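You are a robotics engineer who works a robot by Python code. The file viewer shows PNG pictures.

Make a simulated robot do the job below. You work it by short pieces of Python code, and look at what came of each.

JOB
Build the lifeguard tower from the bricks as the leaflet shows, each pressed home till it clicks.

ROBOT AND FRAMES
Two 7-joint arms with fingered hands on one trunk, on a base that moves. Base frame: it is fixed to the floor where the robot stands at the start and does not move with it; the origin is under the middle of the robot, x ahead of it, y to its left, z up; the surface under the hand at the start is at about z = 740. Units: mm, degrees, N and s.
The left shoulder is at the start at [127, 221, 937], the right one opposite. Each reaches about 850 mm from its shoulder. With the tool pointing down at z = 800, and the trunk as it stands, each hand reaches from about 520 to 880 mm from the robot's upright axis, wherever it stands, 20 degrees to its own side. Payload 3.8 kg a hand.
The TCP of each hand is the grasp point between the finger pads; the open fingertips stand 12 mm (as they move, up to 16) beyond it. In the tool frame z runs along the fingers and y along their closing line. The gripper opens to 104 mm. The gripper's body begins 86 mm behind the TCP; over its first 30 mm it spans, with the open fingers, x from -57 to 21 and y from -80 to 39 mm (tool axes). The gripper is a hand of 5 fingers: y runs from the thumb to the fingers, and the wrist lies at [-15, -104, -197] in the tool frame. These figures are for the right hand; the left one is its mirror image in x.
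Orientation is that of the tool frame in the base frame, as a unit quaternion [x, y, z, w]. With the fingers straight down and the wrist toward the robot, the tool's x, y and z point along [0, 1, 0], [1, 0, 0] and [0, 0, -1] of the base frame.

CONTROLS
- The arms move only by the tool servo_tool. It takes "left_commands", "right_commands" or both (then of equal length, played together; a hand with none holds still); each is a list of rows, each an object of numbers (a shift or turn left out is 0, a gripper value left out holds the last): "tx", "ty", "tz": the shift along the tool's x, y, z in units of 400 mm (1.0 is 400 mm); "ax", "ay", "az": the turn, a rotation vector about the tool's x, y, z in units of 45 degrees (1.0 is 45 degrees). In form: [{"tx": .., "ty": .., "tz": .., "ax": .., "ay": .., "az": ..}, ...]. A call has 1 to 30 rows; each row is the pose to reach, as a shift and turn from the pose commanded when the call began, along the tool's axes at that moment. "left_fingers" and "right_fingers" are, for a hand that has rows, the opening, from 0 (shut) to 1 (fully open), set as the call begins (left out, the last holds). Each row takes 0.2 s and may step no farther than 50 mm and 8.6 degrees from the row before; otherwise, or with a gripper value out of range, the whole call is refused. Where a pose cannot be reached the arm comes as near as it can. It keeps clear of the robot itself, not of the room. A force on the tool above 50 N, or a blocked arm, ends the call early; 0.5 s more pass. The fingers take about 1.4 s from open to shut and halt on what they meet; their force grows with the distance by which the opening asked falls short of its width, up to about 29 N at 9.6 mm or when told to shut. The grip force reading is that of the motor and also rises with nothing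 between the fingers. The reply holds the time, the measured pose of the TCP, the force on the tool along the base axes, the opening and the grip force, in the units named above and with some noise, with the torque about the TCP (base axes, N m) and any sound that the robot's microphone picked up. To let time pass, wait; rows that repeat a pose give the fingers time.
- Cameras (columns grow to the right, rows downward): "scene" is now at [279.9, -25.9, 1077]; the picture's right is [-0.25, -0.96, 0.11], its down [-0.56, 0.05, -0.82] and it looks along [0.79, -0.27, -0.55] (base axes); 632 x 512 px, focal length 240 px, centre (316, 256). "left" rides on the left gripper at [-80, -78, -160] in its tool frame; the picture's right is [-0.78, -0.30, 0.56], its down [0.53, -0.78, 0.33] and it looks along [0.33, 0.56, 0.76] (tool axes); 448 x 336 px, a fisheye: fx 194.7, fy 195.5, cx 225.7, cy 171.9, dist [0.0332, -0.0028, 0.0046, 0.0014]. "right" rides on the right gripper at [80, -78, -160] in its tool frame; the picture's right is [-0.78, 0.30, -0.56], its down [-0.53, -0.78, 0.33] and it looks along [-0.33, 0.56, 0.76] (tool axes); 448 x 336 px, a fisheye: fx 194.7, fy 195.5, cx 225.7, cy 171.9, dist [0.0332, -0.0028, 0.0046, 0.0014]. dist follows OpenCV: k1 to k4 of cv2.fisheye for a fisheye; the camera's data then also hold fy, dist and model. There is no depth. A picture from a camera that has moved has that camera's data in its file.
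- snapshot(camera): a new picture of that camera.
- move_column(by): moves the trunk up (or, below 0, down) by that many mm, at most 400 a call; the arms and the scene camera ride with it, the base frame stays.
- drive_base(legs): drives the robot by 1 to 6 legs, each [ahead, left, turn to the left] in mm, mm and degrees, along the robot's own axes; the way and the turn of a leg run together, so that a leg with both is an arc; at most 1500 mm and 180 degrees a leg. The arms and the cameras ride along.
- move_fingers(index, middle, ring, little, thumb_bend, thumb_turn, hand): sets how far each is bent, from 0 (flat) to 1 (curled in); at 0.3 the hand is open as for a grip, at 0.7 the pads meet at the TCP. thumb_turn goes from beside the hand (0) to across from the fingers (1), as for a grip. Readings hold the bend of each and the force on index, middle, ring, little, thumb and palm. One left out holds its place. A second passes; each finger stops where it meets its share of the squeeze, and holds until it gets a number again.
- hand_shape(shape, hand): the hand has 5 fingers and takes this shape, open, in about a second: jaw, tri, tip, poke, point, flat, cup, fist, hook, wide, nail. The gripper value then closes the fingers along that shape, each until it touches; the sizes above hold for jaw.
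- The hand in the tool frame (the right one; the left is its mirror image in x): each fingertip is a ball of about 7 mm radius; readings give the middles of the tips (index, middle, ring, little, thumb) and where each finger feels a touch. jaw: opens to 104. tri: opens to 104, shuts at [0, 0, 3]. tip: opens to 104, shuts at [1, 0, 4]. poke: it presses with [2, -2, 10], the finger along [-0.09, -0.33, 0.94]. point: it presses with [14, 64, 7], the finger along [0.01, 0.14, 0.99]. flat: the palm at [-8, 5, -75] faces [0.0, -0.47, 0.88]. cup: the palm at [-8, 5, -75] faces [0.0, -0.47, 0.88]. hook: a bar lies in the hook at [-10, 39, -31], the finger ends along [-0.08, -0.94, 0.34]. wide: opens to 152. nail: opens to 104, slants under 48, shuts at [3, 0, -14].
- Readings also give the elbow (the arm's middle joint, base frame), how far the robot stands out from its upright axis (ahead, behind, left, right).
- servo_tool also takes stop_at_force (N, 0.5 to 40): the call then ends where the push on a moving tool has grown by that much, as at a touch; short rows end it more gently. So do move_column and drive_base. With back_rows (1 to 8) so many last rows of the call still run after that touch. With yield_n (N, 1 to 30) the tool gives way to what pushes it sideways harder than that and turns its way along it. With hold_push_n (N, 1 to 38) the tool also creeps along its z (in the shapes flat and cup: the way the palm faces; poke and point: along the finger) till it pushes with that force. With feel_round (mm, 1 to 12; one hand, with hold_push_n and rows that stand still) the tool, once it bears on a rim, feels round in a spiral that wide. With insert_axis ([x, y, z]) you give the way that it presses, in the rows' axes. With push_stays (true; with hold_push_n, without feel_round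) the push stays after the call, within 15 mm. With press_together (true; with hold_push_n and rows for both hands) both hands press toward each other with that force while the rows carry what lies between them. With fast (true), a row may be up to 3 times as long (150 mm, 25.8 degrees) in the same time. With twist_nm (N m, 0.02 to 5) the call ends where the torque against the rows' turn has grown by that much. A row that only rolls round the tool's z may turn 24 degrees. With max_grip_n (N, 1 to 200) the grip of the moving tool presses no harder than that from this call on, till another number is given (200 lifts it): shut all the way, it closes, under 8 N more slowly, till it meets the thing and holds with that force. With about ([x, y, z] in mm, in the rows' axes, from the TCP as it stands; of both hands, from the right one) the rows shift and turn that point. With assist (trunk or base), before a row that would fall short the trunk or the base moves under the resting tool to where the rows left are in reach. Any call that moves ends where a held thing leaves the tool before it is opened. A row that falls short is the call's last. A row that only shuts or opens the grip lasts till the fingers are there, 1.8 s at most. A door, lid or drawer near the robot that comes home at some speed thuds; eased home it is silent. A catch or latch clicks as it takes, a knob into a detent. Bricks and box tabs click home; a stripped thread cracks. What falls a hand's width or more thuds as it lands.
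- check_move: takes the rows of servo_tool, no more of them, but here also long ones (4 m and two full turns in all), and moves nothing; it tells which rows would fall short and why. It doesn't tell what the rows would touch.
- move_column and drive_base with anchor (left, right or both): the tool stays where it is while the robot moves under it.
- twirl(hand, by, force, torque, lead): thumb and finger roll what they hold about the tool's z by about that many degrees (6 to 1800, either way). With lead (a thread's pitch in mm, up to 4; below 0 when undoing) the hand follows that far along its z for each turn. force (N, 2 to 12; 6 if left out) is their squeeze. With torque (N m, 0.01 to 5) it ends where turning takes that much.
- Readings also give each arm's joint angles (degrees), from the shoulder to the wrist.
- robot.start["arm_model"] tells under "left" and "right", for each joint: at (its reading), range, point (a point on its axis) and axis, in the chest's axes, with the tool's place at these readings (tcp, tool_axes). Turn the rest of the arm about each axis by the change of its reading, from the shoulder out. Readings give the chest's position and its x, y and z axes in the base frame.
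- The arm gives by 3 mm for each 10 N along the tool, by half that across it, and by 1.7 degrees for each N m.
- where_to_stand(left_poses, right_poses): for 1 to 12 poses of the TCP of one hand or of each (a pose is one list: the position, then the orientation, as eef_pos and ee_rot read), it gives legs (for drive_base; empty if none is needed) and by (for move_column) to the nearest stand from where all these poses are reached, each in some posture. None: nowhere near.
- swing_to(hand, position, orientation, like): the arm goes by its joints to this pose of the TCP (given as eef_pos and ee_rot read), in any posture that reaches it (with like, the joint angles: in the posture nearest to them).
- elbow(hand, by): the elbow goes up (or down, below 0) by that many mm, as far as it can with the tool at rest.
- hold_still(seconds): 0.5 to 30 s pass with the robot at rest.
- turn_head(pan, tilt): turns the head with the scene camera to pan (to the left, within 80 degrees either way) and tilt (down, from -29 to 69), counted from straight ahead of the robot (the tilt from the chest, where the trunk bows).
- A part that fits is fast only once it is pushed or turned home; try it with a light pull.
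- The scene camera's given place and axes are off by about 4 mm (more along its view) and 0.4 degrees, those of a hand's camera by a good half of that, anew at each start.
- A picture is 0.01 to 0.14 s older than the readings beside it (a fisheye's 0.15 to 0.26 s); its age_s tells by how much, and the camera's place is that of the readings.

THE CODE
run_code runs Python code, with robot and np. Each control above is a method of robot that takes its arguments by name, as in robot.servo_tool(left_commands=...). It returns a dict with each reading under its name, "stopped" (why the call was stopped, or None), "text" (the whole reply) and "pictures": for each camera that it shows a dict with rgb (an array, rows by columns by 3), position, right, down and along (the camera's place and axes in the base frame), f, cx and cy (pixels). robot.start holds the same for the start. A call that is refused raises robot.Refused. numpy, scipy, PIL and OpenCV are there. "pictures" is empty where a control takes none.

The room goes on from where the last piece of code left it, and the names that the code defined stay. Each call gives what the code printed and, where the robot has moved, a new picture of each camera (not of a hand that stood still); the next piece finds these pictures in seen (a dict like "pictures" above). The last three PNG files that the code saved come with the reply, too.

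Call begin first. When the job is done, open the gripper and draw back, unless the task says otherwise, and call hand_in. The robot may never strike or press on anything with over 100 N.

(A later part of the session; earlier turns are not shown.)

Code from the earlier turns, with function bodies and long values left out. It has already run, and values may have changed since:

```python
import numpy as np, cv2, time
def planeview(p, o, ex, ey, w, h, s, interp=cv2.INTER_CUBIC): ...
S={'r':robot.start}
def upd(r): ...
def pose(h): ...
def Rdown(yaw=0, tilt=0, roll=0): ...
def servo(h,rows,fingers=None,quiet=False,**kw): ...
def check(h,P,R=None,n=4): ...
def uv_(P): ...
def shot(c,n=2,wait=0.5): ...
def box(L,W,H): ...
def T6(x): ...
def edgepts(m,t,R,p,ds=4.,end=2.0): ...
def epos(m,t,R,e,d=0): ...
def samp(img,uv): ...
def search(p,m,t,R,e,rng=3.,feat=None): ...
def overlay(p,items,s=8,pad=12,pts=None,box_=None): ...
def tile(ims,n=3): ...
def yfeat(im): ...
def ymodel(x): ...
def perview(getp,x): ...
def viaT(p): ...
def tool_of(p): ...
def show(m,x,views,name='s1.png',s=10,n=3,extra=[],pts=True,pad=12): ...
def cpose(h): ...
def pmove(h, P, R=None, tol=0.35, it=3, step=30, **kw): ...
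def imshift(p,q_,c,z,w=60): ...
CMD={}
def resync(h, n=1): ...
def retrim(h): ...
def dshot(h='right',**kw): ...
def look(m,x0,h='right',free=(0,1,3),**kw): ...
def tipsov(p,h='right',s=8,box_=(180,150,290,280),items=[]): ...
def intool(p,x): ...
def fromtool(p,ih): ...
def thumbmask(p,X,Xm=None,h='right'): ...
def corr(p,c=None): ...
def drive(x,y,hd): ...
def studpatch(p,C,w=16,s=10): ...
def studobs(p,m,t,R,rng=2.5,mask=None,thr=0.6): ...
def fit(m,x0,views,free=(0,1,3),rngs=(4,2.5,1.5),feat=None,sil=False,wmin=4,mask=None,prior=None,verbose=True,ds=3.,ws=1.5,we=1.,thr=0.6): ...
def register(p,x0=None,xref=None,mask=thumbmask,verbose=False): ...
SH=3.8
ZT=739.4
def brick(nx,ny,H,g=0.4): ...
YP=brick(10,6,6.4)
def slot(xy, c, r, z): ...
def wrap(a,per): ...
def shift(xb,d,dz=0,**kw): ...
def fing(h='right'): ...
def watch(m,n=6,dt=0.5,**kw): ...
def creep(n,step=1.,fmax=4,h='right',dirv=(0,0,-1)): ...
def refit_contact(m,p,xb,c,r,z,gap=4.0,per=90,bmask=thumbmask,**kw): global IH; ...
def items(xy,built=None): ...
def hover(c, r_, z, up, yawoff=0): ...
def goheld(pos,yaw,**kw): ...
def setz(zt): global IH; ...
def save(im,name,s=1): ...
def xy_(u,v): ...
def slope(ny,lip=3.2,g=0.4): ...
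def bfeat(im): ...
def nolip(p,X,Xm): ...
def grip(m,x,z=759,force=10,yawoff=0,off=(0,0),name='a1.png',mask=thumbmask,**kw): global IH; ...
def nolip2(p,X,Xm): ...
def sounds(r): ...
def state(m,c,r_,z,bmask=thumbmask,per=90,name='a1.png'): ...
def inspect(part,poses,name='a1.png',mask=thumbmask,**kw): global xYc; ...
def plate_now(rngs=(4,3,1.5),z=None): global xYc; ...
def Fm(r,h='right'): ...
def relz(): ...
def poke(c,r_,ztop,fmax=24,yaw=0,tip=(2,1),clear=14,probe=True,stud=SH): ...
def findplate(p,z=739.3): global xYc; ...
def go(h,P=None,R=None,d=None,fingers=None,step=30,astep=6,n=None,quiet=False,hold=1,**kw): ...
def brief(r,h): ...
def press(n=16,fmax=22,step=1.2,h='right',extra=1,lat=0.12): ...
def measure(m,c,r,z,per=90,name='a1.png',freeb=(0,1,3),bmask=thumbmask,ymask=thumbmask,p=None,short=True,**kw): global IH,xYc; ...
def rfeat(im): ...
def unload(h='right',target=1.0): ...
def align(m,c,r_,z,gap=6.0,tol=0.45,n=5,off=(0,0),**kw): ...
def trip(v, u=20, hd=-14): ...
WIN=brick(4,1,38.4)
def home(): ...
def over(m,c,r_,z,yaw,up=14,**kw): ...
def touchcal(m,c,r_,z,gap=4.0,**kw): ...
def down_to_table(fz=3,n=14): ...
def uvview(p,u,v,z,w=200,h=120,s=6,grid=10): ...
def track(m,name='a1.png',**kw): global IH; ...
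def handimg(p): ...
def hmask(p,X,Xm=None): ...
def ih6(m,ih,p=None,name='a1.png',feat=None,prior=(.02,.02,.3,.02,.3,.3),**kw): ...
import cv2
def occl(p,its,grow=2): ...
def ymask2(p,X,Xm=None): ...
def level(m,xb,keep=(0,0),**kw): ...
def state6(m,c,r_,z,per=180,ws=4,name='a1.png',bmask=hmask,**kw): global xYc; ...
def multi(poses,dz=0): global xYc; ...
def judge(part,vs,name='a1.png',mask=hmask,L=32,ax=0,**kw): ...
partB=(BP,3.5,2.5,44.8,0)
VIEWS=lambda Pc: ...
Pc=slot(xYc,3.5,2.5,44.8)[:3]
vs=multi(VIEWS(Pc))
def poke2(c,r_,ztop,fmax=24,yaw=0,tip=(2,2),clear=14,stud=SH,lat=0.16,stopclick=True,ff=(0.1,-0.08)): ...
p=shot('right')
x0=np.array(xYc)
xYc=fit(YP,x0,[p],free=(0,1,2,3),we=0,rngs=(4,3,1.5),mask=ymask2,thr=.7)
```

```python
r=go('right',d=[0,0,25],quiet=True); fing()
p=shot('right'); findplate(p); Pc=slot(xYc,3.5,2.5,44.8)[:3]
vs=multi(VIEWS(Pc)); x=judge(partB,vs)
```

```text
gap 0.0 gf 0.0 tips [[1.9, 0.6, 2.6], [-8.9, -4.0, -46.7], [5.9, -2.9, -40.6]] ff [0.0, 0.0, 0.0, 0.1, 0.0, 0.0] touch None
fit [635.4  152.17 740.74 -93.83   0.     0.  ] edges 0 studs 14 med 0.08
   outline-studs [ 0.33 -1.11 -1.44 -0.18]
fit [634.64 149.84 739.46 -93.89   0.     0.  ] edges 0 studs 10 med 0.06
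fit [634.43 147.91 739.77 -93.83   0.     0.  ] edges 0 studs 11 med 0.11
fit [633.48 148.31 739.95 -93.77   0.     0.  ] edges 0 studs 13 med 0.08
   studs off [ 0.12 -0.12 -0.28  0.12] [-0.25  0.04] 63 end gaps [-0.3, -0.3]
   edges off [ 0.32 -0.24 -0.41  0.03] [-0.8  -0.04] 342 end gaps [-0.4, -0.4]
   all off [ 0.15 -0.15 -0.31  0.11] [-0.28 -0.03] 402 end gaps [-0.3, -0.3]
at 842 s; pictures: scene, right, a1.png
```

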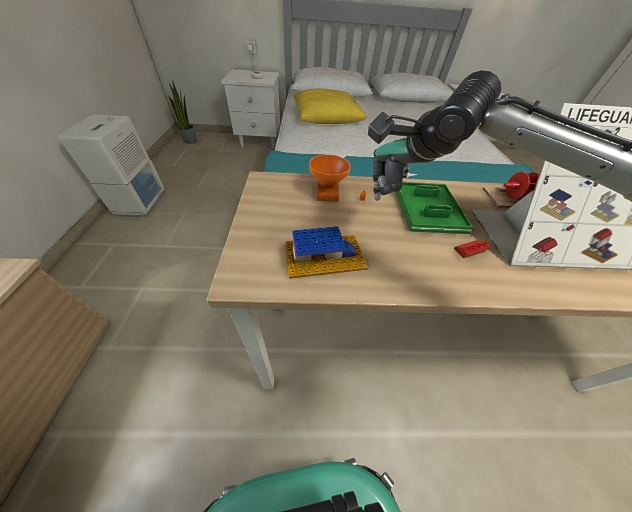

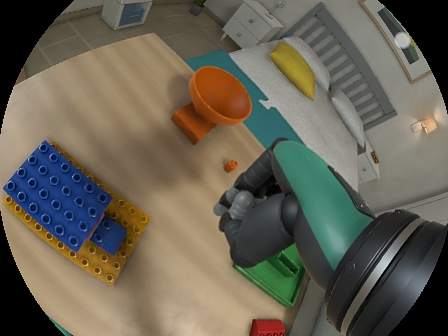

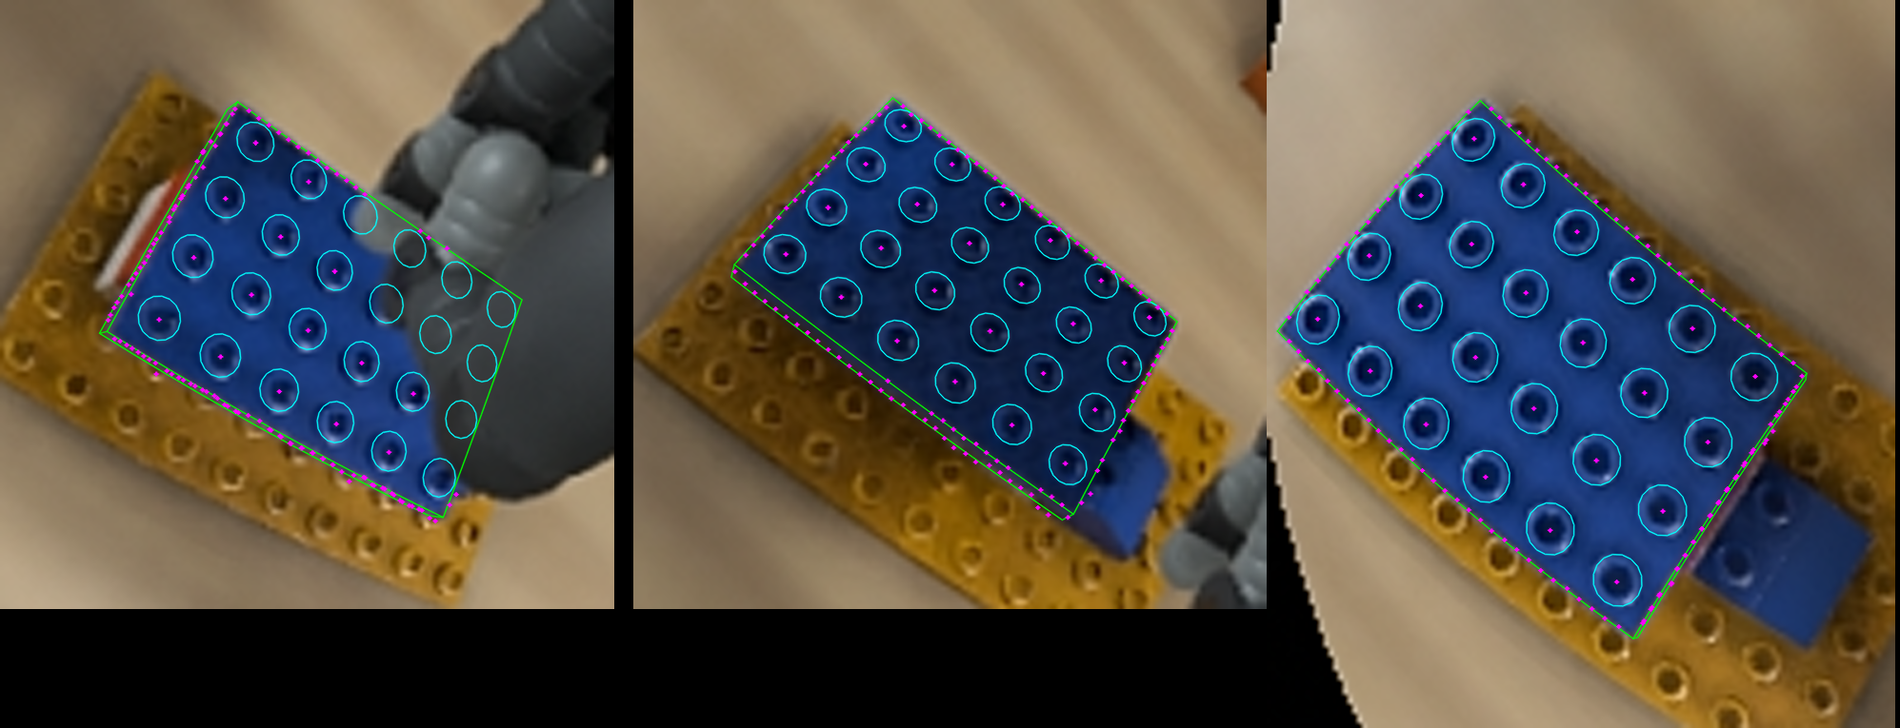

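```python
SND=[]
_upd0=upd if '_upd0' not in globals() else _upd0
def upd(r):
    s=sounds(r)
    if s: SND.append((r['t'],s)); print('   >>',r['t'],s)
    return _upd0(r)
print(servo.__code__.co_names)
r=go('right',Pc+[0,0,60],Rdown(-3.8),quiet=True)
upd(robot.hand_shape(shape='tri',hand='right'))
r=go('right',fingers=0.0,max_grip_n=10,hold=10,quiet=True); fing()
p=shot('right'); x0=np.array(xYc);x0[2]=739.3; xYc=fit(YP,x0,[p],free=(0,1,2,3),we=0,rngs=(4,3,1.5),mask=ymask2,thr=.7)
```

```text
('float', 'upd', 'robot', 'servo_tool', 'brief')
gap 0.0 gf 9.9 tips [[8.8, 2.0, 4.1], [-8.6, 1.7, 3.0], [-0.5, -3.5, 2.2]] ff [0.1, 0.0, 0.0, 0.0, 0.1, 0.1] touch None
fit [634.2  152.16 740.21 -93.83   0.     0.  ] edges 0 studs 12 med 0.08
at 851 s; pictures: scene, right
```

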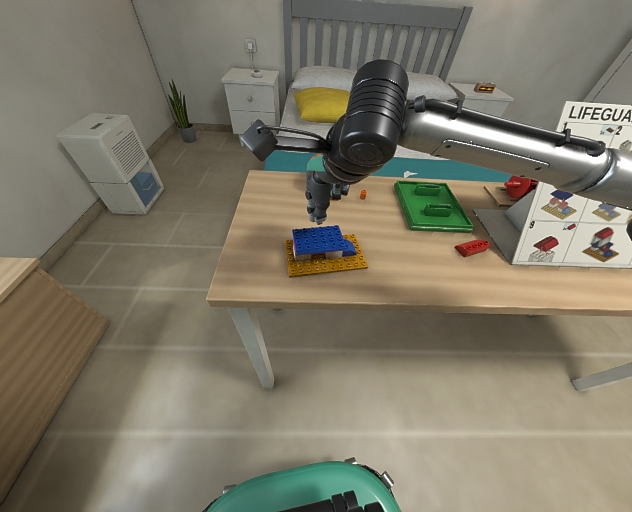

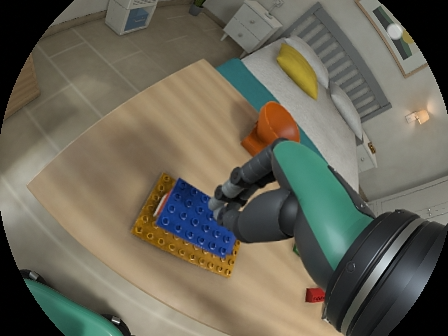

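```python
snd=poke2(3.5,2.5,51.2+2,fmax=37,yaw=-3.8,tip=(0,0.5)); fing(); print(SND)
```

```text
>> 862.9 ['heard: click']
poke 3.5 2.5 log [0.2, -0.1, 2.8, 5.4, 8.1, 10.8, 14.6, 17.9, 20.5, 22.6, 26.2, 29.7, 32.6, (35.2, 'heard: click'), 38.5] F [-1.82  0.31 38.52] moved [ -0.17  -3.06 -26.8 ] z 13.40000000000002
gap 0.0 gf 10.2 tips [[8.8, 2.0, 4.1], [-8.6, 1.7, 3.0], [-0.5, -3.5, 2.2]] ff [0.0, 0.0, 0.0, 0.1, 0.0, 0.0] touch None
[(862.9, ['heard: click'])]
at 868 s; pictures: scene, right
```

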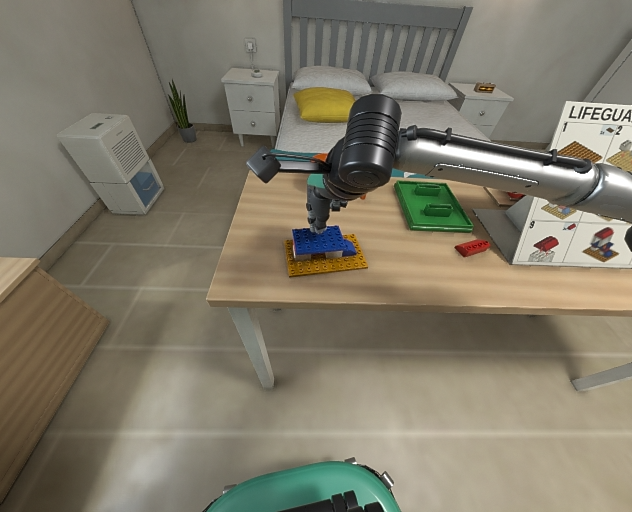

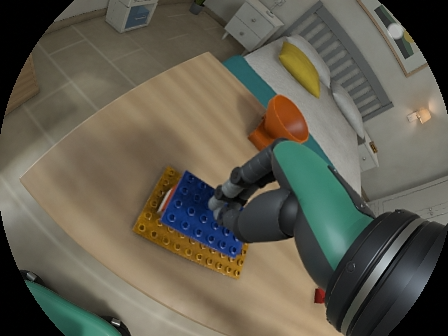

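```python
p=shot('right'); x0=np.array(xYc);x0[2]=739.3; xYc=fit(YP,x0,[p],free=(0,1,2,3),we=0,rngs=(4,3,1.5),mask=ymask2,thr=.7)
snd=poke2(5.4,2.5,51.2+2,fmax=34,yaw=-3.8,tip=(0,0.5),ff=(0.03,-0.1))
snd=poke2(1.6,2.5,51.2+2,fmax=34,yaw=-3.8,tip=(0,0.5),ff=(0.03,-0.1)); print(SND)
r=go('right',d=[0,0,25],quiet=True)
r=go('right',fingers=0.8,hold=4,quiet=True)
p=shot('right'); findplate(p); Pc=slot(xYc,3.5,2.5,44.8)[:3]
vs=multi(VIEWS(Pc)); x=judge(partB,vs)
```

```text
fit [634.01 152.13 740.4  -93.71   0.     0.  ] edges 0 studs 14 med 0.11
poke 5.4 2.5 log [0.1, 0.1, 2.7, 4.2, 7.8, 11.7, 14.6, 17.4, 19.4, 22.7, 26.3, 28.4, 33.2, 34.9] F [-4.28  0.08 34.94] moved [ -3.4   -2.18 -24.8 ] z 13.100000000000065
poke 1.6 2.5 log [0.3, -0.2, 1.3, 3.4, 6.7, 10.3, 13.3, 16.8, 20.7, 24.1, 25.5, 30.4, 33.5, 36.5] F [-3.12  0.47 36.53] moved [ -1.75  -3.27 -24.8 ] z 12.699999999999974
[(862.9, ['heard: click'])]
fit [636.43 152.21 740.82 -93.88   0.     0.  ] edges 0 studs 6 med 0.08
   outline-studs [ 0.99 -1.36 -1.52  0.43]
fit [636.7  150.82 743.29 -93.87   0.     0.  ] edges 0 studs 9 med 0.05
fit [634.76 150.23 739.56 -93.84   0.     0.  ] edges 0 studs 13 med 0.11
fit [634.7  150.45 739.25 -93.72   0.     0.  ] edges 0 studs 17 med 0.06
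   studs off [ 0.2  -0.14 -0.31  0.01] [0.08 0.43] 65 end gaps [-0.1, -0.6]
   edges off [ 0.34 -0.29 -0.44  0.1 ] [-0.99  0.55] 301 end gaps [-0.1, -0.7]
   all off [ 0.21 -0.15 -0.37  0.01] [-0.1   0.43] 371 end gaps [-0.1, -0.6]
at 912 s; pictures: scene, right, a1.png
```

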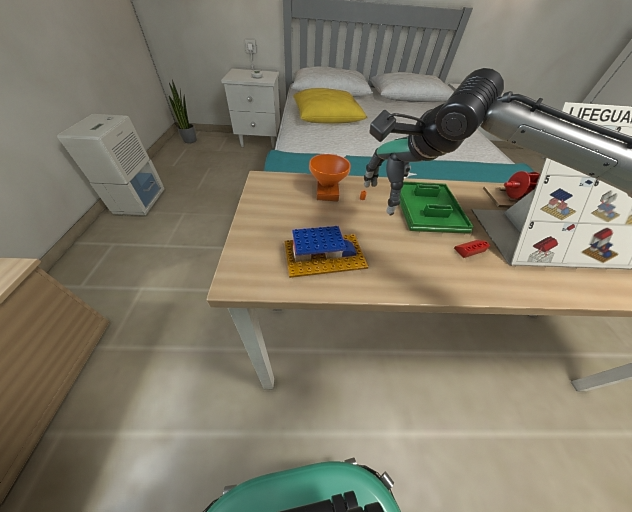

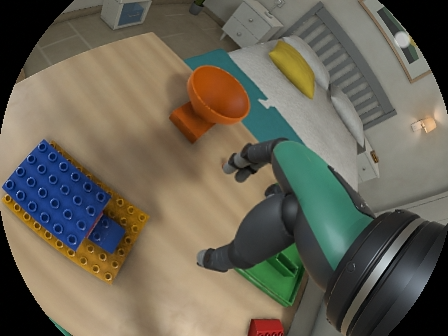

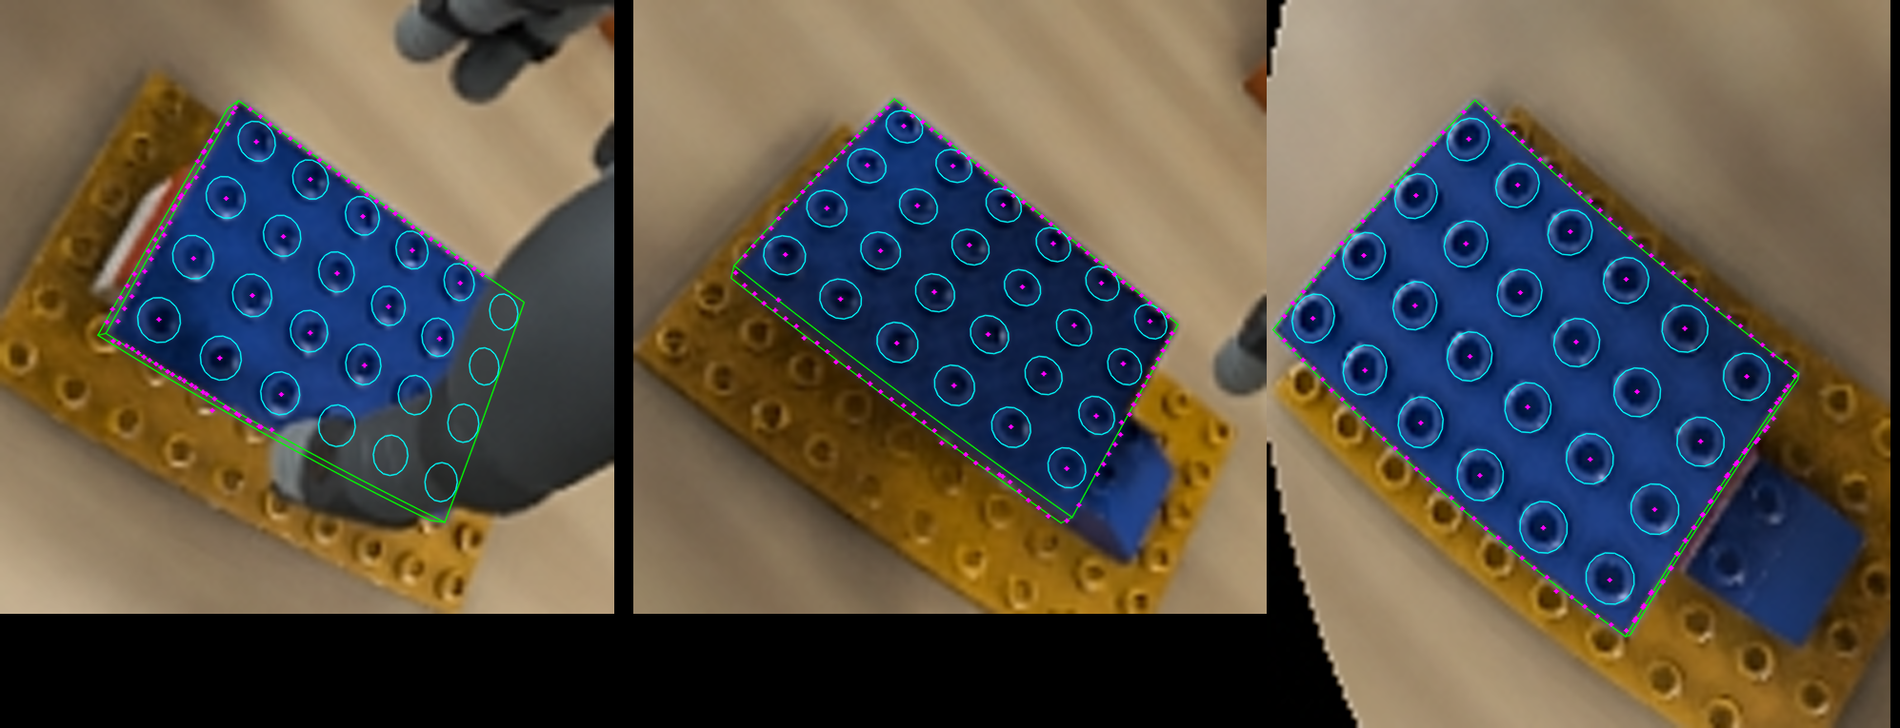

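View /workdir/runs/start0/leaf.png

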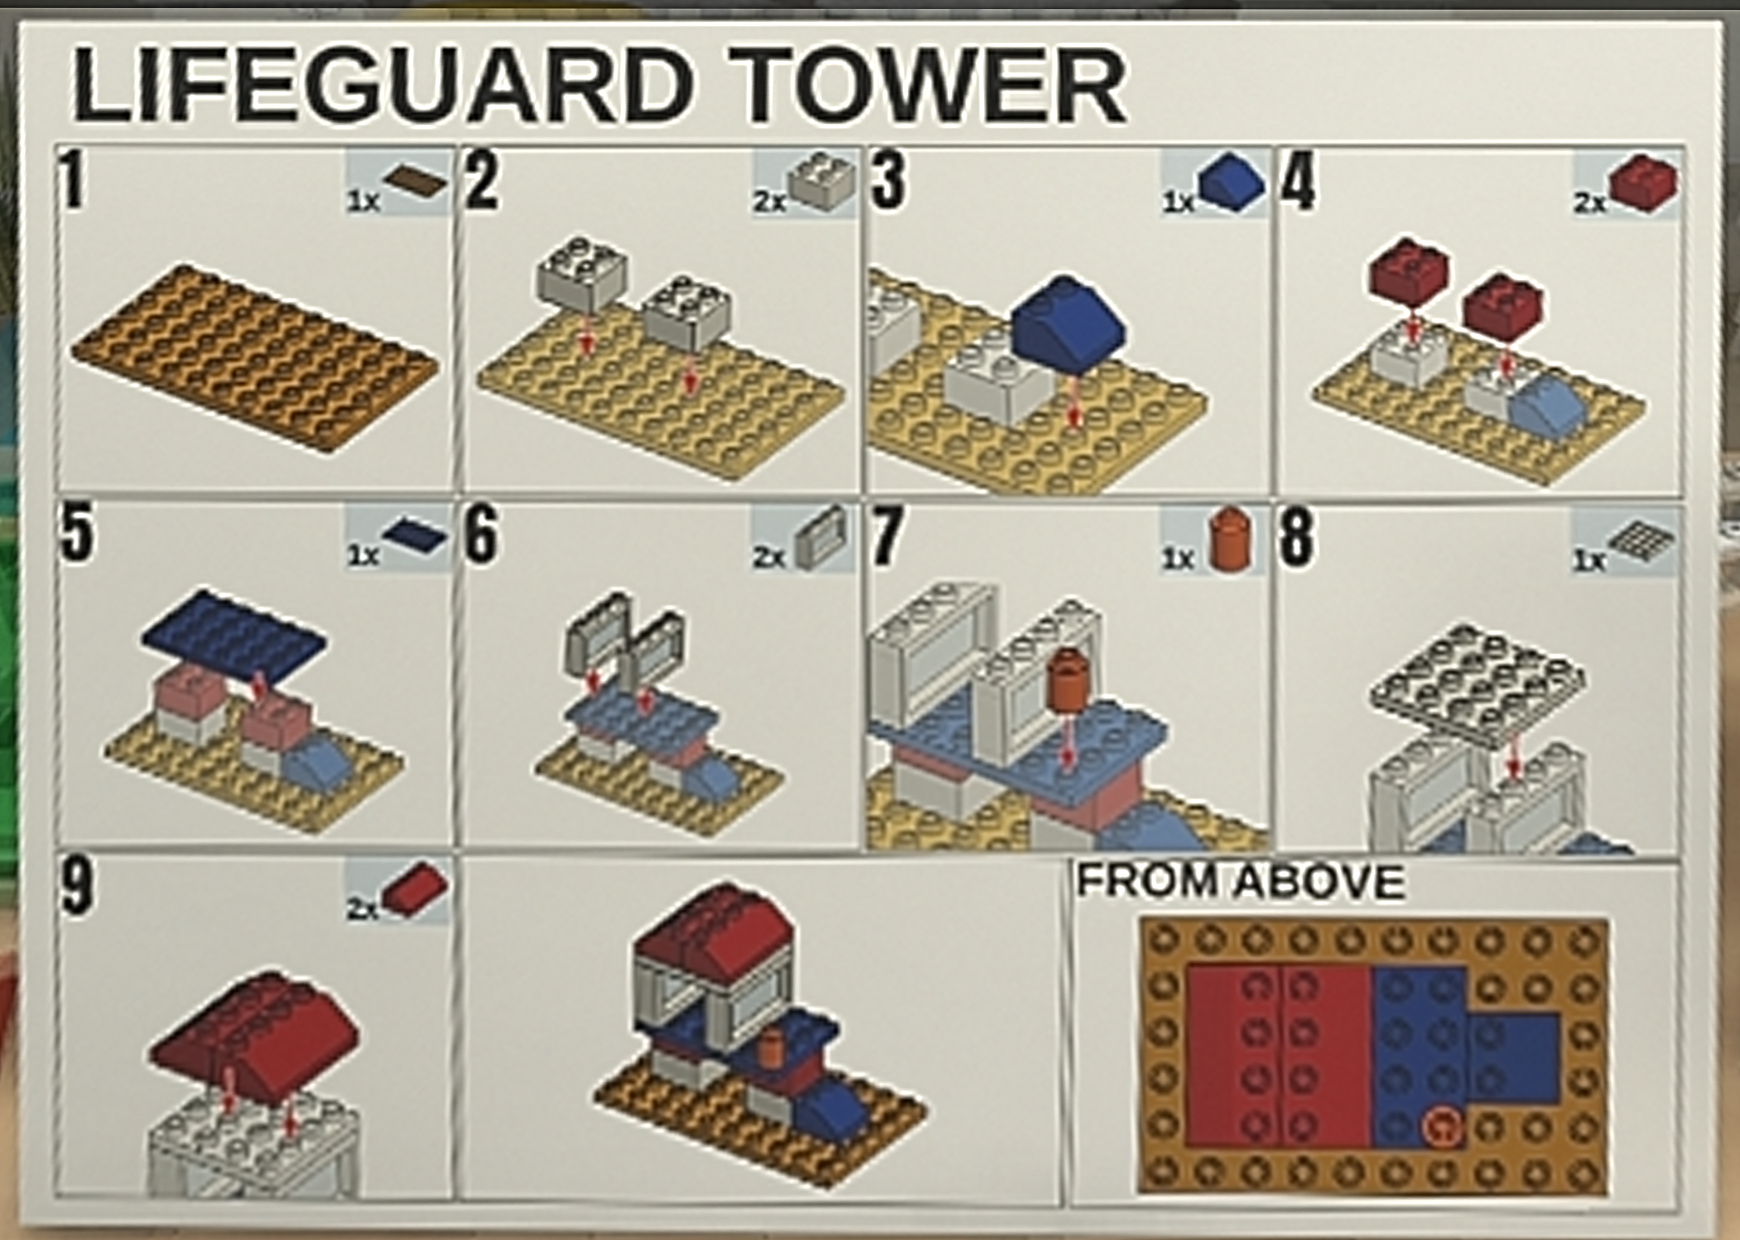

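View /workdir/runs/start0/leaf2.png

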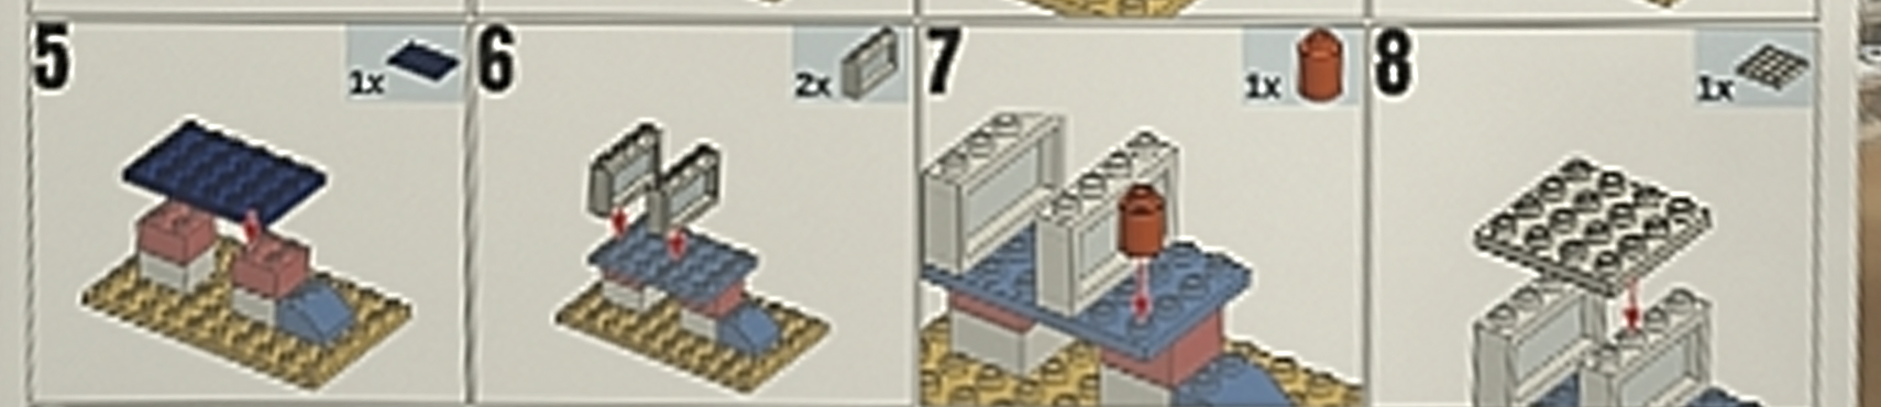

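```python
X,Y,H=S['r']['robot x, y, heading']; u0,v0=uv_([X,Y]); print(u0,v0)
def tuck(yaw=0,z=910,dv=-120,**kw):
    X,Y,H=S['r']['robot x, y, heading']; c,s=np.cos(np.radians(H)),np.sin(np.radians(H))
    P=CMD['right'][0]
    if P[2]<z-1: go('right',np.r_[P[:2],z],quiet=True,**kw)
    return go('right',[X+c*485-s*dv,Y+s*485+c*dv,z],Rdown(H+yaw),**kw)
r=tuck(); print(uv_(CMD['right'][0]))
r=trip(-570); print(S['r']['robot x, y, heading'])
```

```text
8.792247693494218 326.4232013513995
t=914.7 right P [559.9 150.9 910.7] yaw -4.6 z [-0.  0. -1.] F [-0.4, 0.0, -0.4] gap 81.8 gf 0.1 | stop: None []
[506.52 282.9 ]
drive None [100.2, 312.0, -14.2] ['stops so far: 1']
drive None [-110.4, -590.0, -12.6] ['stops so far: 1']
[-110.4, -590.0, -12.6]
at 922 s; pictures: scene, right, left
```

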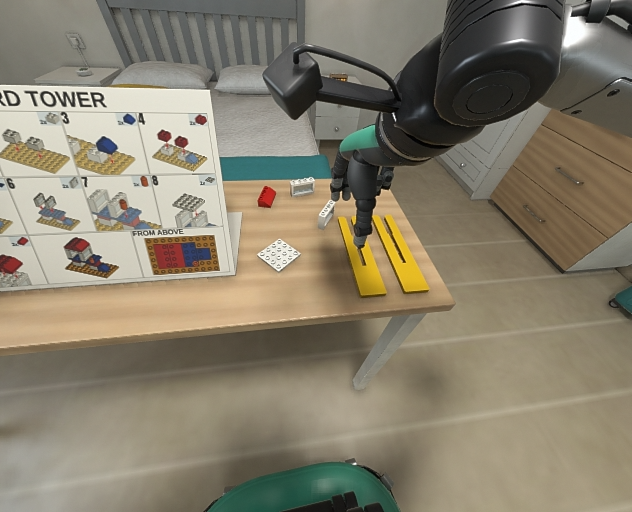

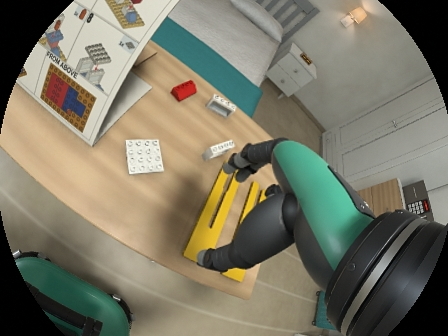

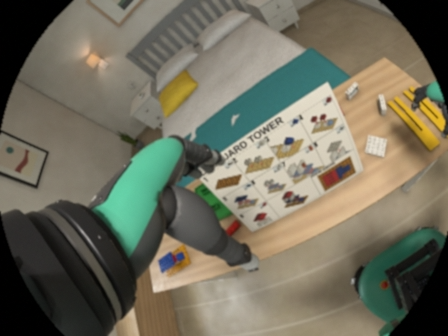

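```python
r=drive(*xy_(110,-570),-14); print(S['r']['robot x, y, heading'])
upd(robot.hand_shape(shape='tip',hand='right'))
xw=np.array([512,-867,ZT,-46.6,0,0.])
R=Rdown(-46.6); print(check('right',[512,-867,830],R)); print(check('right',[512,-867,765],R))
r=go('right',[500,-860,880],R,fingers=0.88); r=go('right',[512,-867,830],R)
pa=dshot(); save(overlay(pa,[(WIN,*T6(xw))],s=8,pad=35),'a1.png'); fing()
```

```text
drive None [-27.3, -580.7, -14.1] ['stops so far: 1']
[-27.3, -580.7, -14.1]
every row is in reach
right fingertips at the last pose, as now bent (base frame): [[552.0, -909.0, 828.0], [503.0, -870.0, 877.0], [489.0, -879.0, 886.0], [480.0, -886.0, 892.0], [472.0, -824.0, 828.0]]
every row is in reach
right fingertips at the last pose, as now bent (base frame): [[552.0, -909.0, 763.0], [503.0, -870.0, 812.0], [489.0, -879.0, 821.0], [480.0, -887.0, 827.0], [472.0, -824.0, 763.0]]
t=927.7 right P [ 500.2 -857.7  878.8] yaw -46.6 z [ 0.  0. -1.] F [0.0, 1.0, 0.6] gap 93.0 gf 0.0 | stop: None []
t=928.6 right P [ 513.  -866.9  831.9] yaw -46.5 z [-0.    0.01 -1.  ] F [0.5, -0.7, 0.5] gap 93.0 gf 0.1 | stop: None []
gap 93.0 gf 0.0 tips [[0.0, 52.7, 3.9], [-8.2, -3.7, -47.3], [0.8, -52.7, 3.6]] ff [0.0, 0.1, 0.1, 0.0, 0.0, 0.1] touch None
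at 929 s; pictures: scene, right, left, a1.png
```

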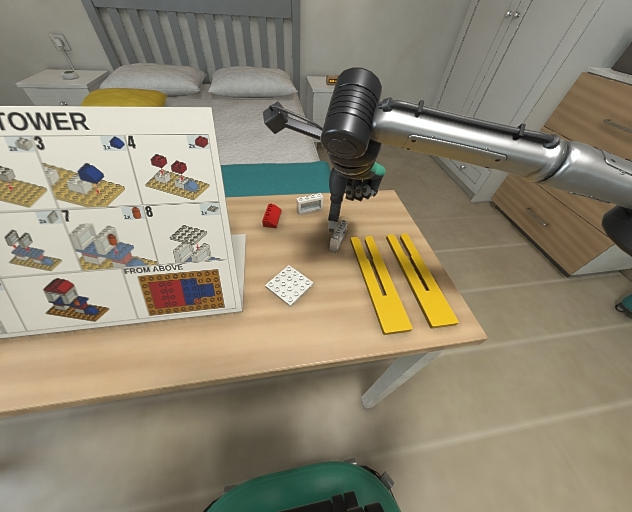

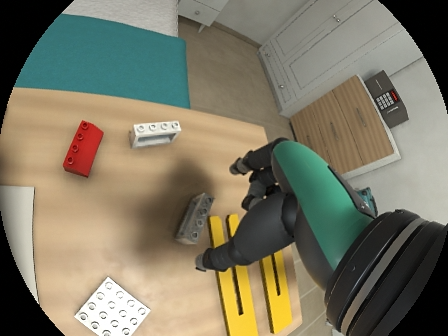

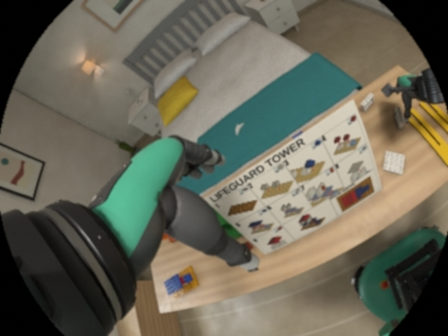

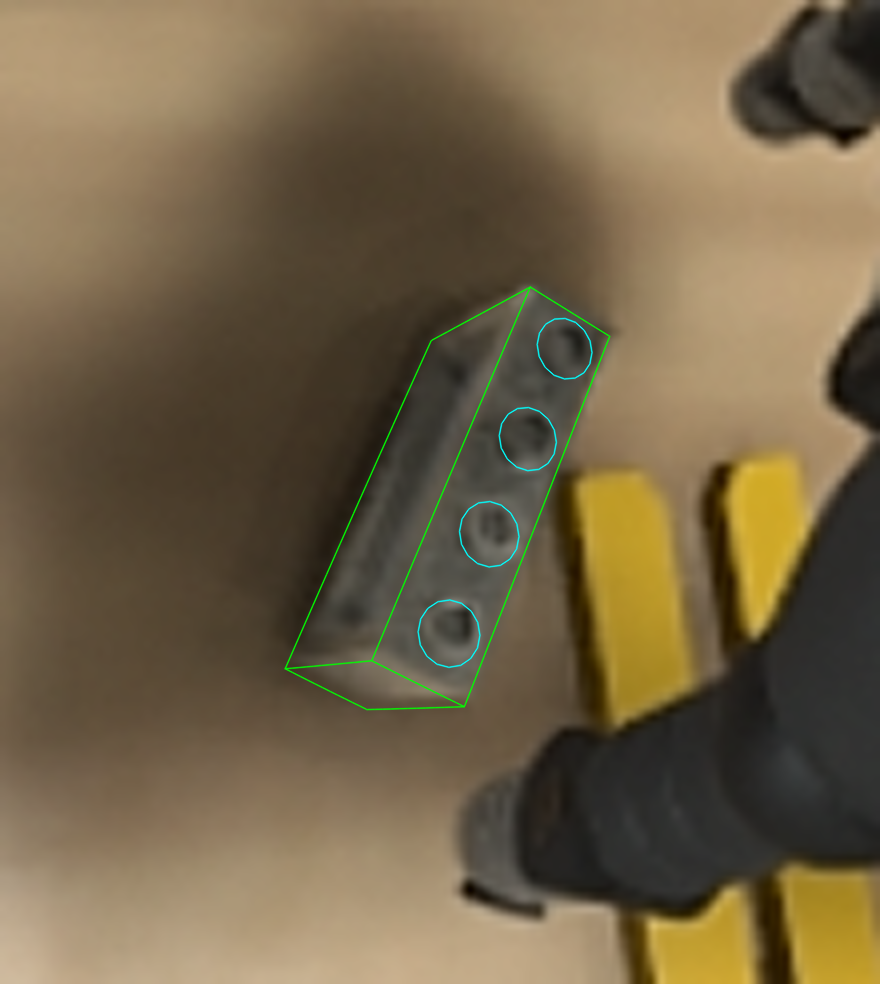

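```python
xw=fit(WIN,xw,[pa],mask=thumbmask,thr=.45,rngs=(3,2,1.5))
R=Rdown(xw[3]); ims=[];vw=[]
for off in ([40,40,0],[-185,70,0]):
    P=np.r_[xw[:2],812]+R@off; print(P,check('right',P,R).split('\n')[0])
    go('right',np.r_[P[:2],830],R,quiet=True); go('right',P,R,quiet=True); pp=dshot(n=4); x=fit(WIN,xw,[pp],mask=thumbmask,thr=.45,rngs=(4,2,1.5)); vw.append((pp,x))
    t,Rw=T6(x); s=np.sign((pp['position']-t)@Rw[:,1])
    ims.append(overlay(pp,[(WIN,t,Rw)],s=8,pad=15))
    ims.append(planeview(corr(pp),t+Rw@[s*40,0,48],-s*Rw[:,0],-Rw[:,2],80,60,9))
    print('cam in window frame',Rw.T@(pp['position']-t))
    go('right',np.r_[P[:2],830],R,quiet=True)
save(tile(ims,2),'a1.png')
```

```text
fit [ 512.93 -868.51  739.4   -47.29    0.      0.  ] edges 93 studs 4 med 0.18
[ 569.45 -870.77  812.  ] every row is in reach
fit [ 512.49 -869.27  739.4   -46.76    0.      0.  ] edges 55 studs 0 med 0.10
cam in window frame [-36.39 121.88 231.5 ]
[  424.48 -1045.43   812.  ] every row is in reach
fit [ 511.49 -869.55  739.4   -46.68    0.      0.  ] edges 73 studs 4 med 0.06
cam in window frame [  -8.12 -102.57  231.57]
at 936 s; pictures: scene, right, a1.png
```

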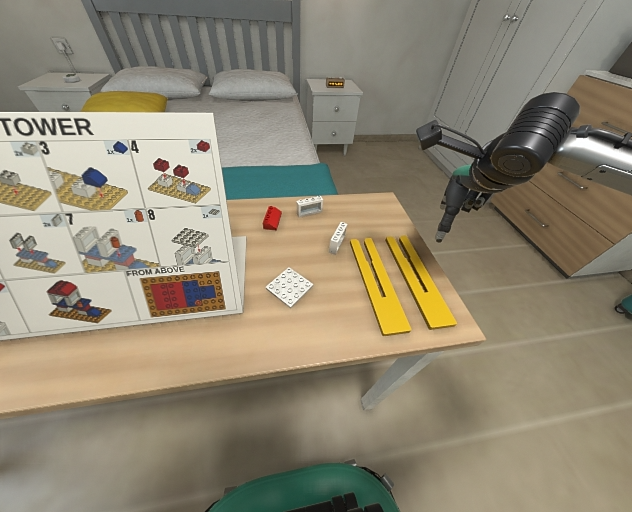

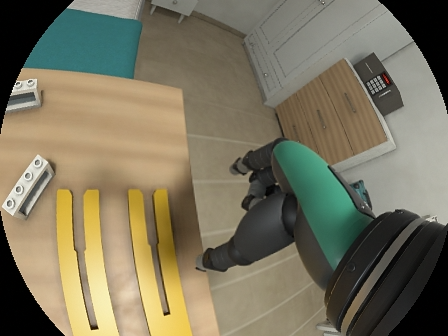

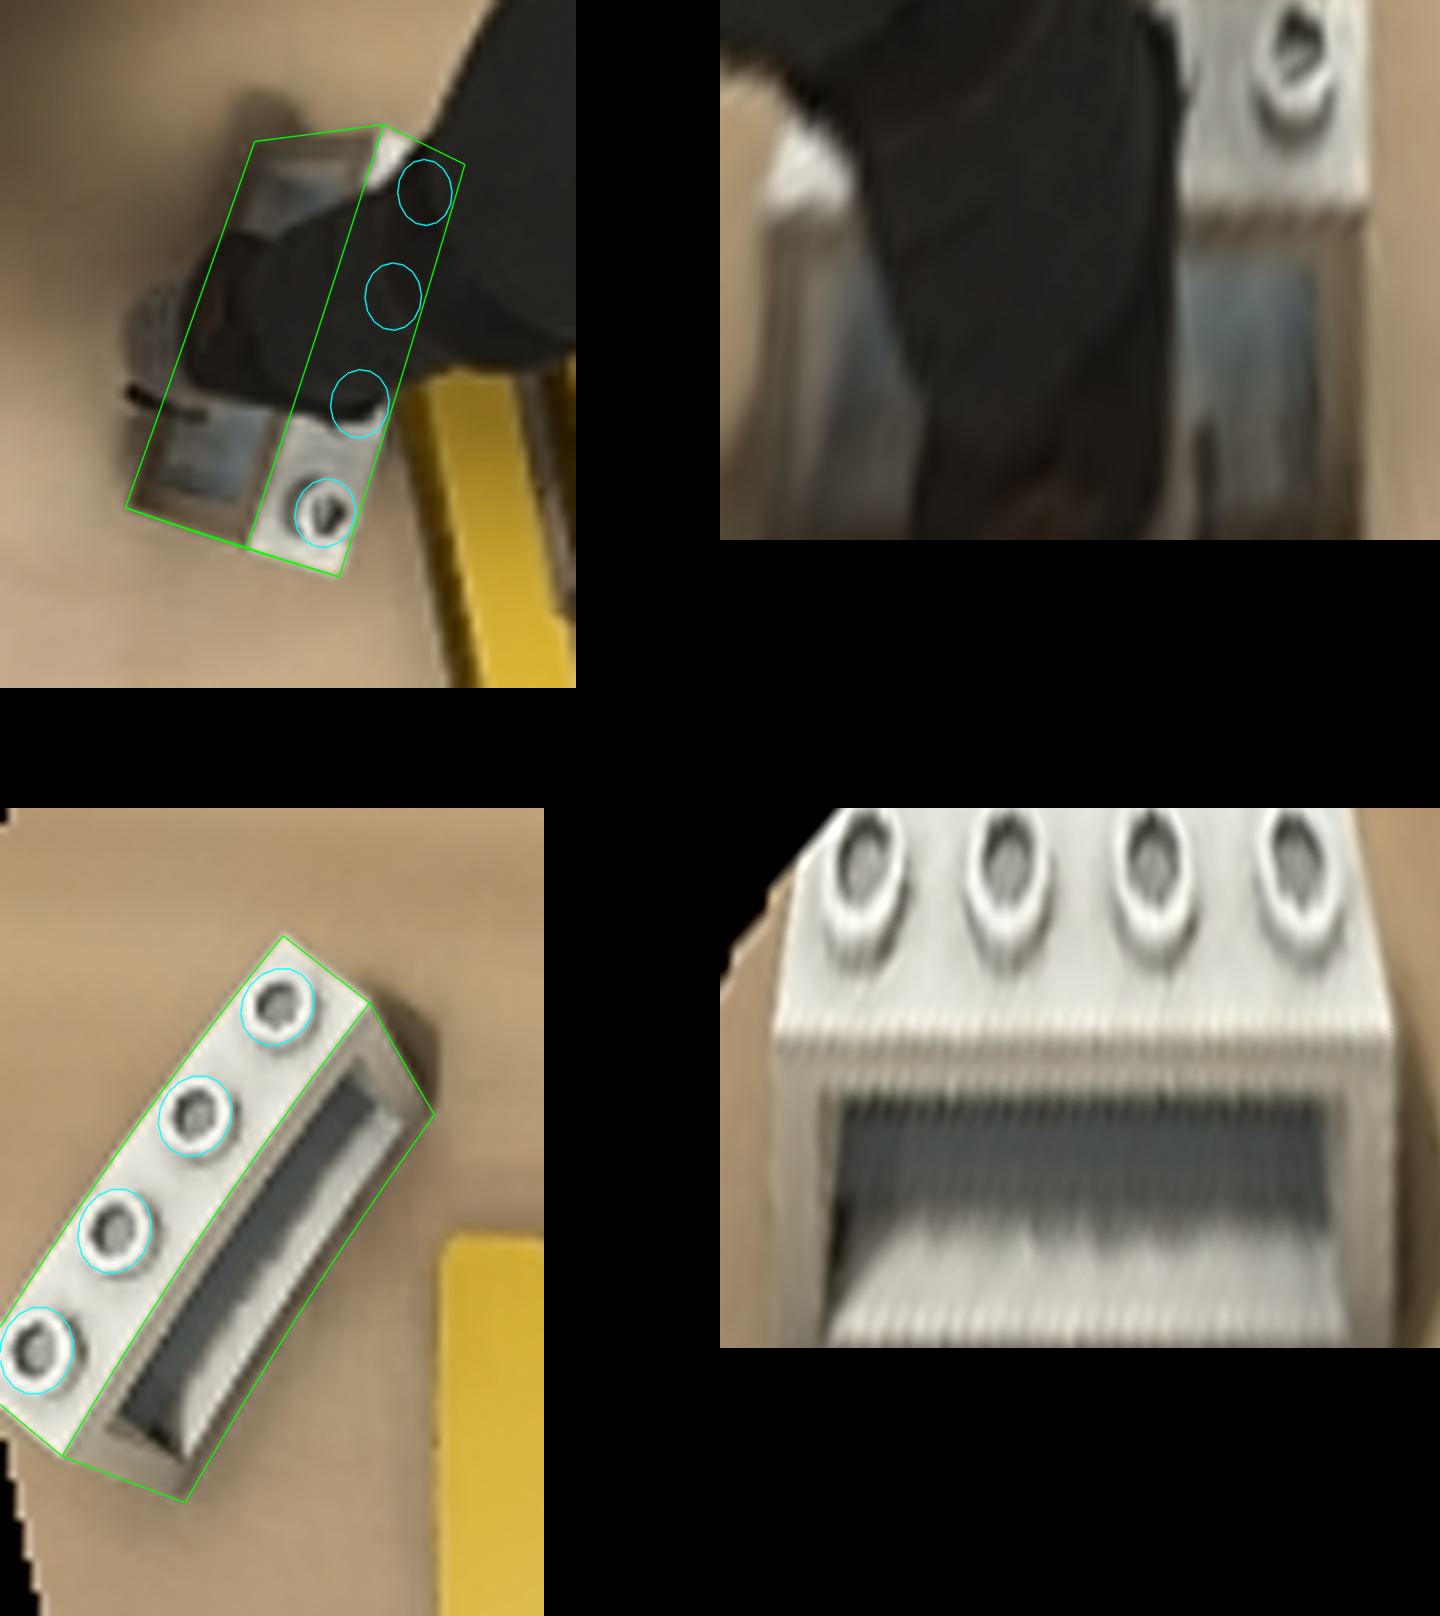

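```python
ims=[]
for off in ([25,-10,0],[110,100,0]):
    P=np.r_[xw[:2],812]+R@off; print(P,check('right',P,R).split('\n')[0])
    go('right',np.r_[P[:2],830],R,quiet=True); go('right',P,R,quiet=True); pp=dshot(n=5); x=fit(WIN,xw,[pp],mask=thumbmask,thr=.45,rngs=(4,2,1.5)); vw.append((pp,x))
    t,Rw=T6(x); s=np.sign((pp['position']-t)@Rw[:,1])
    ims.append(overlay(pp,[(WIN,t,Rw)],s=8,pad=15))
    ims.append(planeview(corr(pp),t+Rw@[s*40,s*7.8,44],-s*Rw[:,0],-Rw[:,2],80,50,9))
    print('cam in window frame',Rw.T@(pp['position']-t))
    go('right',np.r_[P[:2],830],R,quiet=True)
pp,x=vw[1]; t,Rw=T6(x); s=-1
ims.append(planeview(corr(pp),t+Rw@[s*40,s*7.8,44],-s*Rw[:,0],-Rw[:,2],80,50,9))
ps=shot('scene',n=5); ims.append(cv2.resize(ps['rgb'][185:265,285:365],None,fx=8,fy=8,interpolation=cv2.INTER_CUBIC))
save(tile(ims,2),'a1.png')
```

```text
[ 524.52 -844.2   812.  ] every row is in reach
fit [ 511.25 -872.11  739.4   -46.75    0.      0.  ] edges 76 studs 4 med 0.21
cam in window frame [-87.86 110.13 231.47]
[ 661.59 -867.37  812.  ] every row is in reach
fit [ 512.66 -869.14  739.4   -46.23    0.      0.  ] edges 58 studs 4 med 0.09
cam in window frame [ 26.02 190.71 231.61]
at 944 s; pictures: scene, right, a1.png
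```

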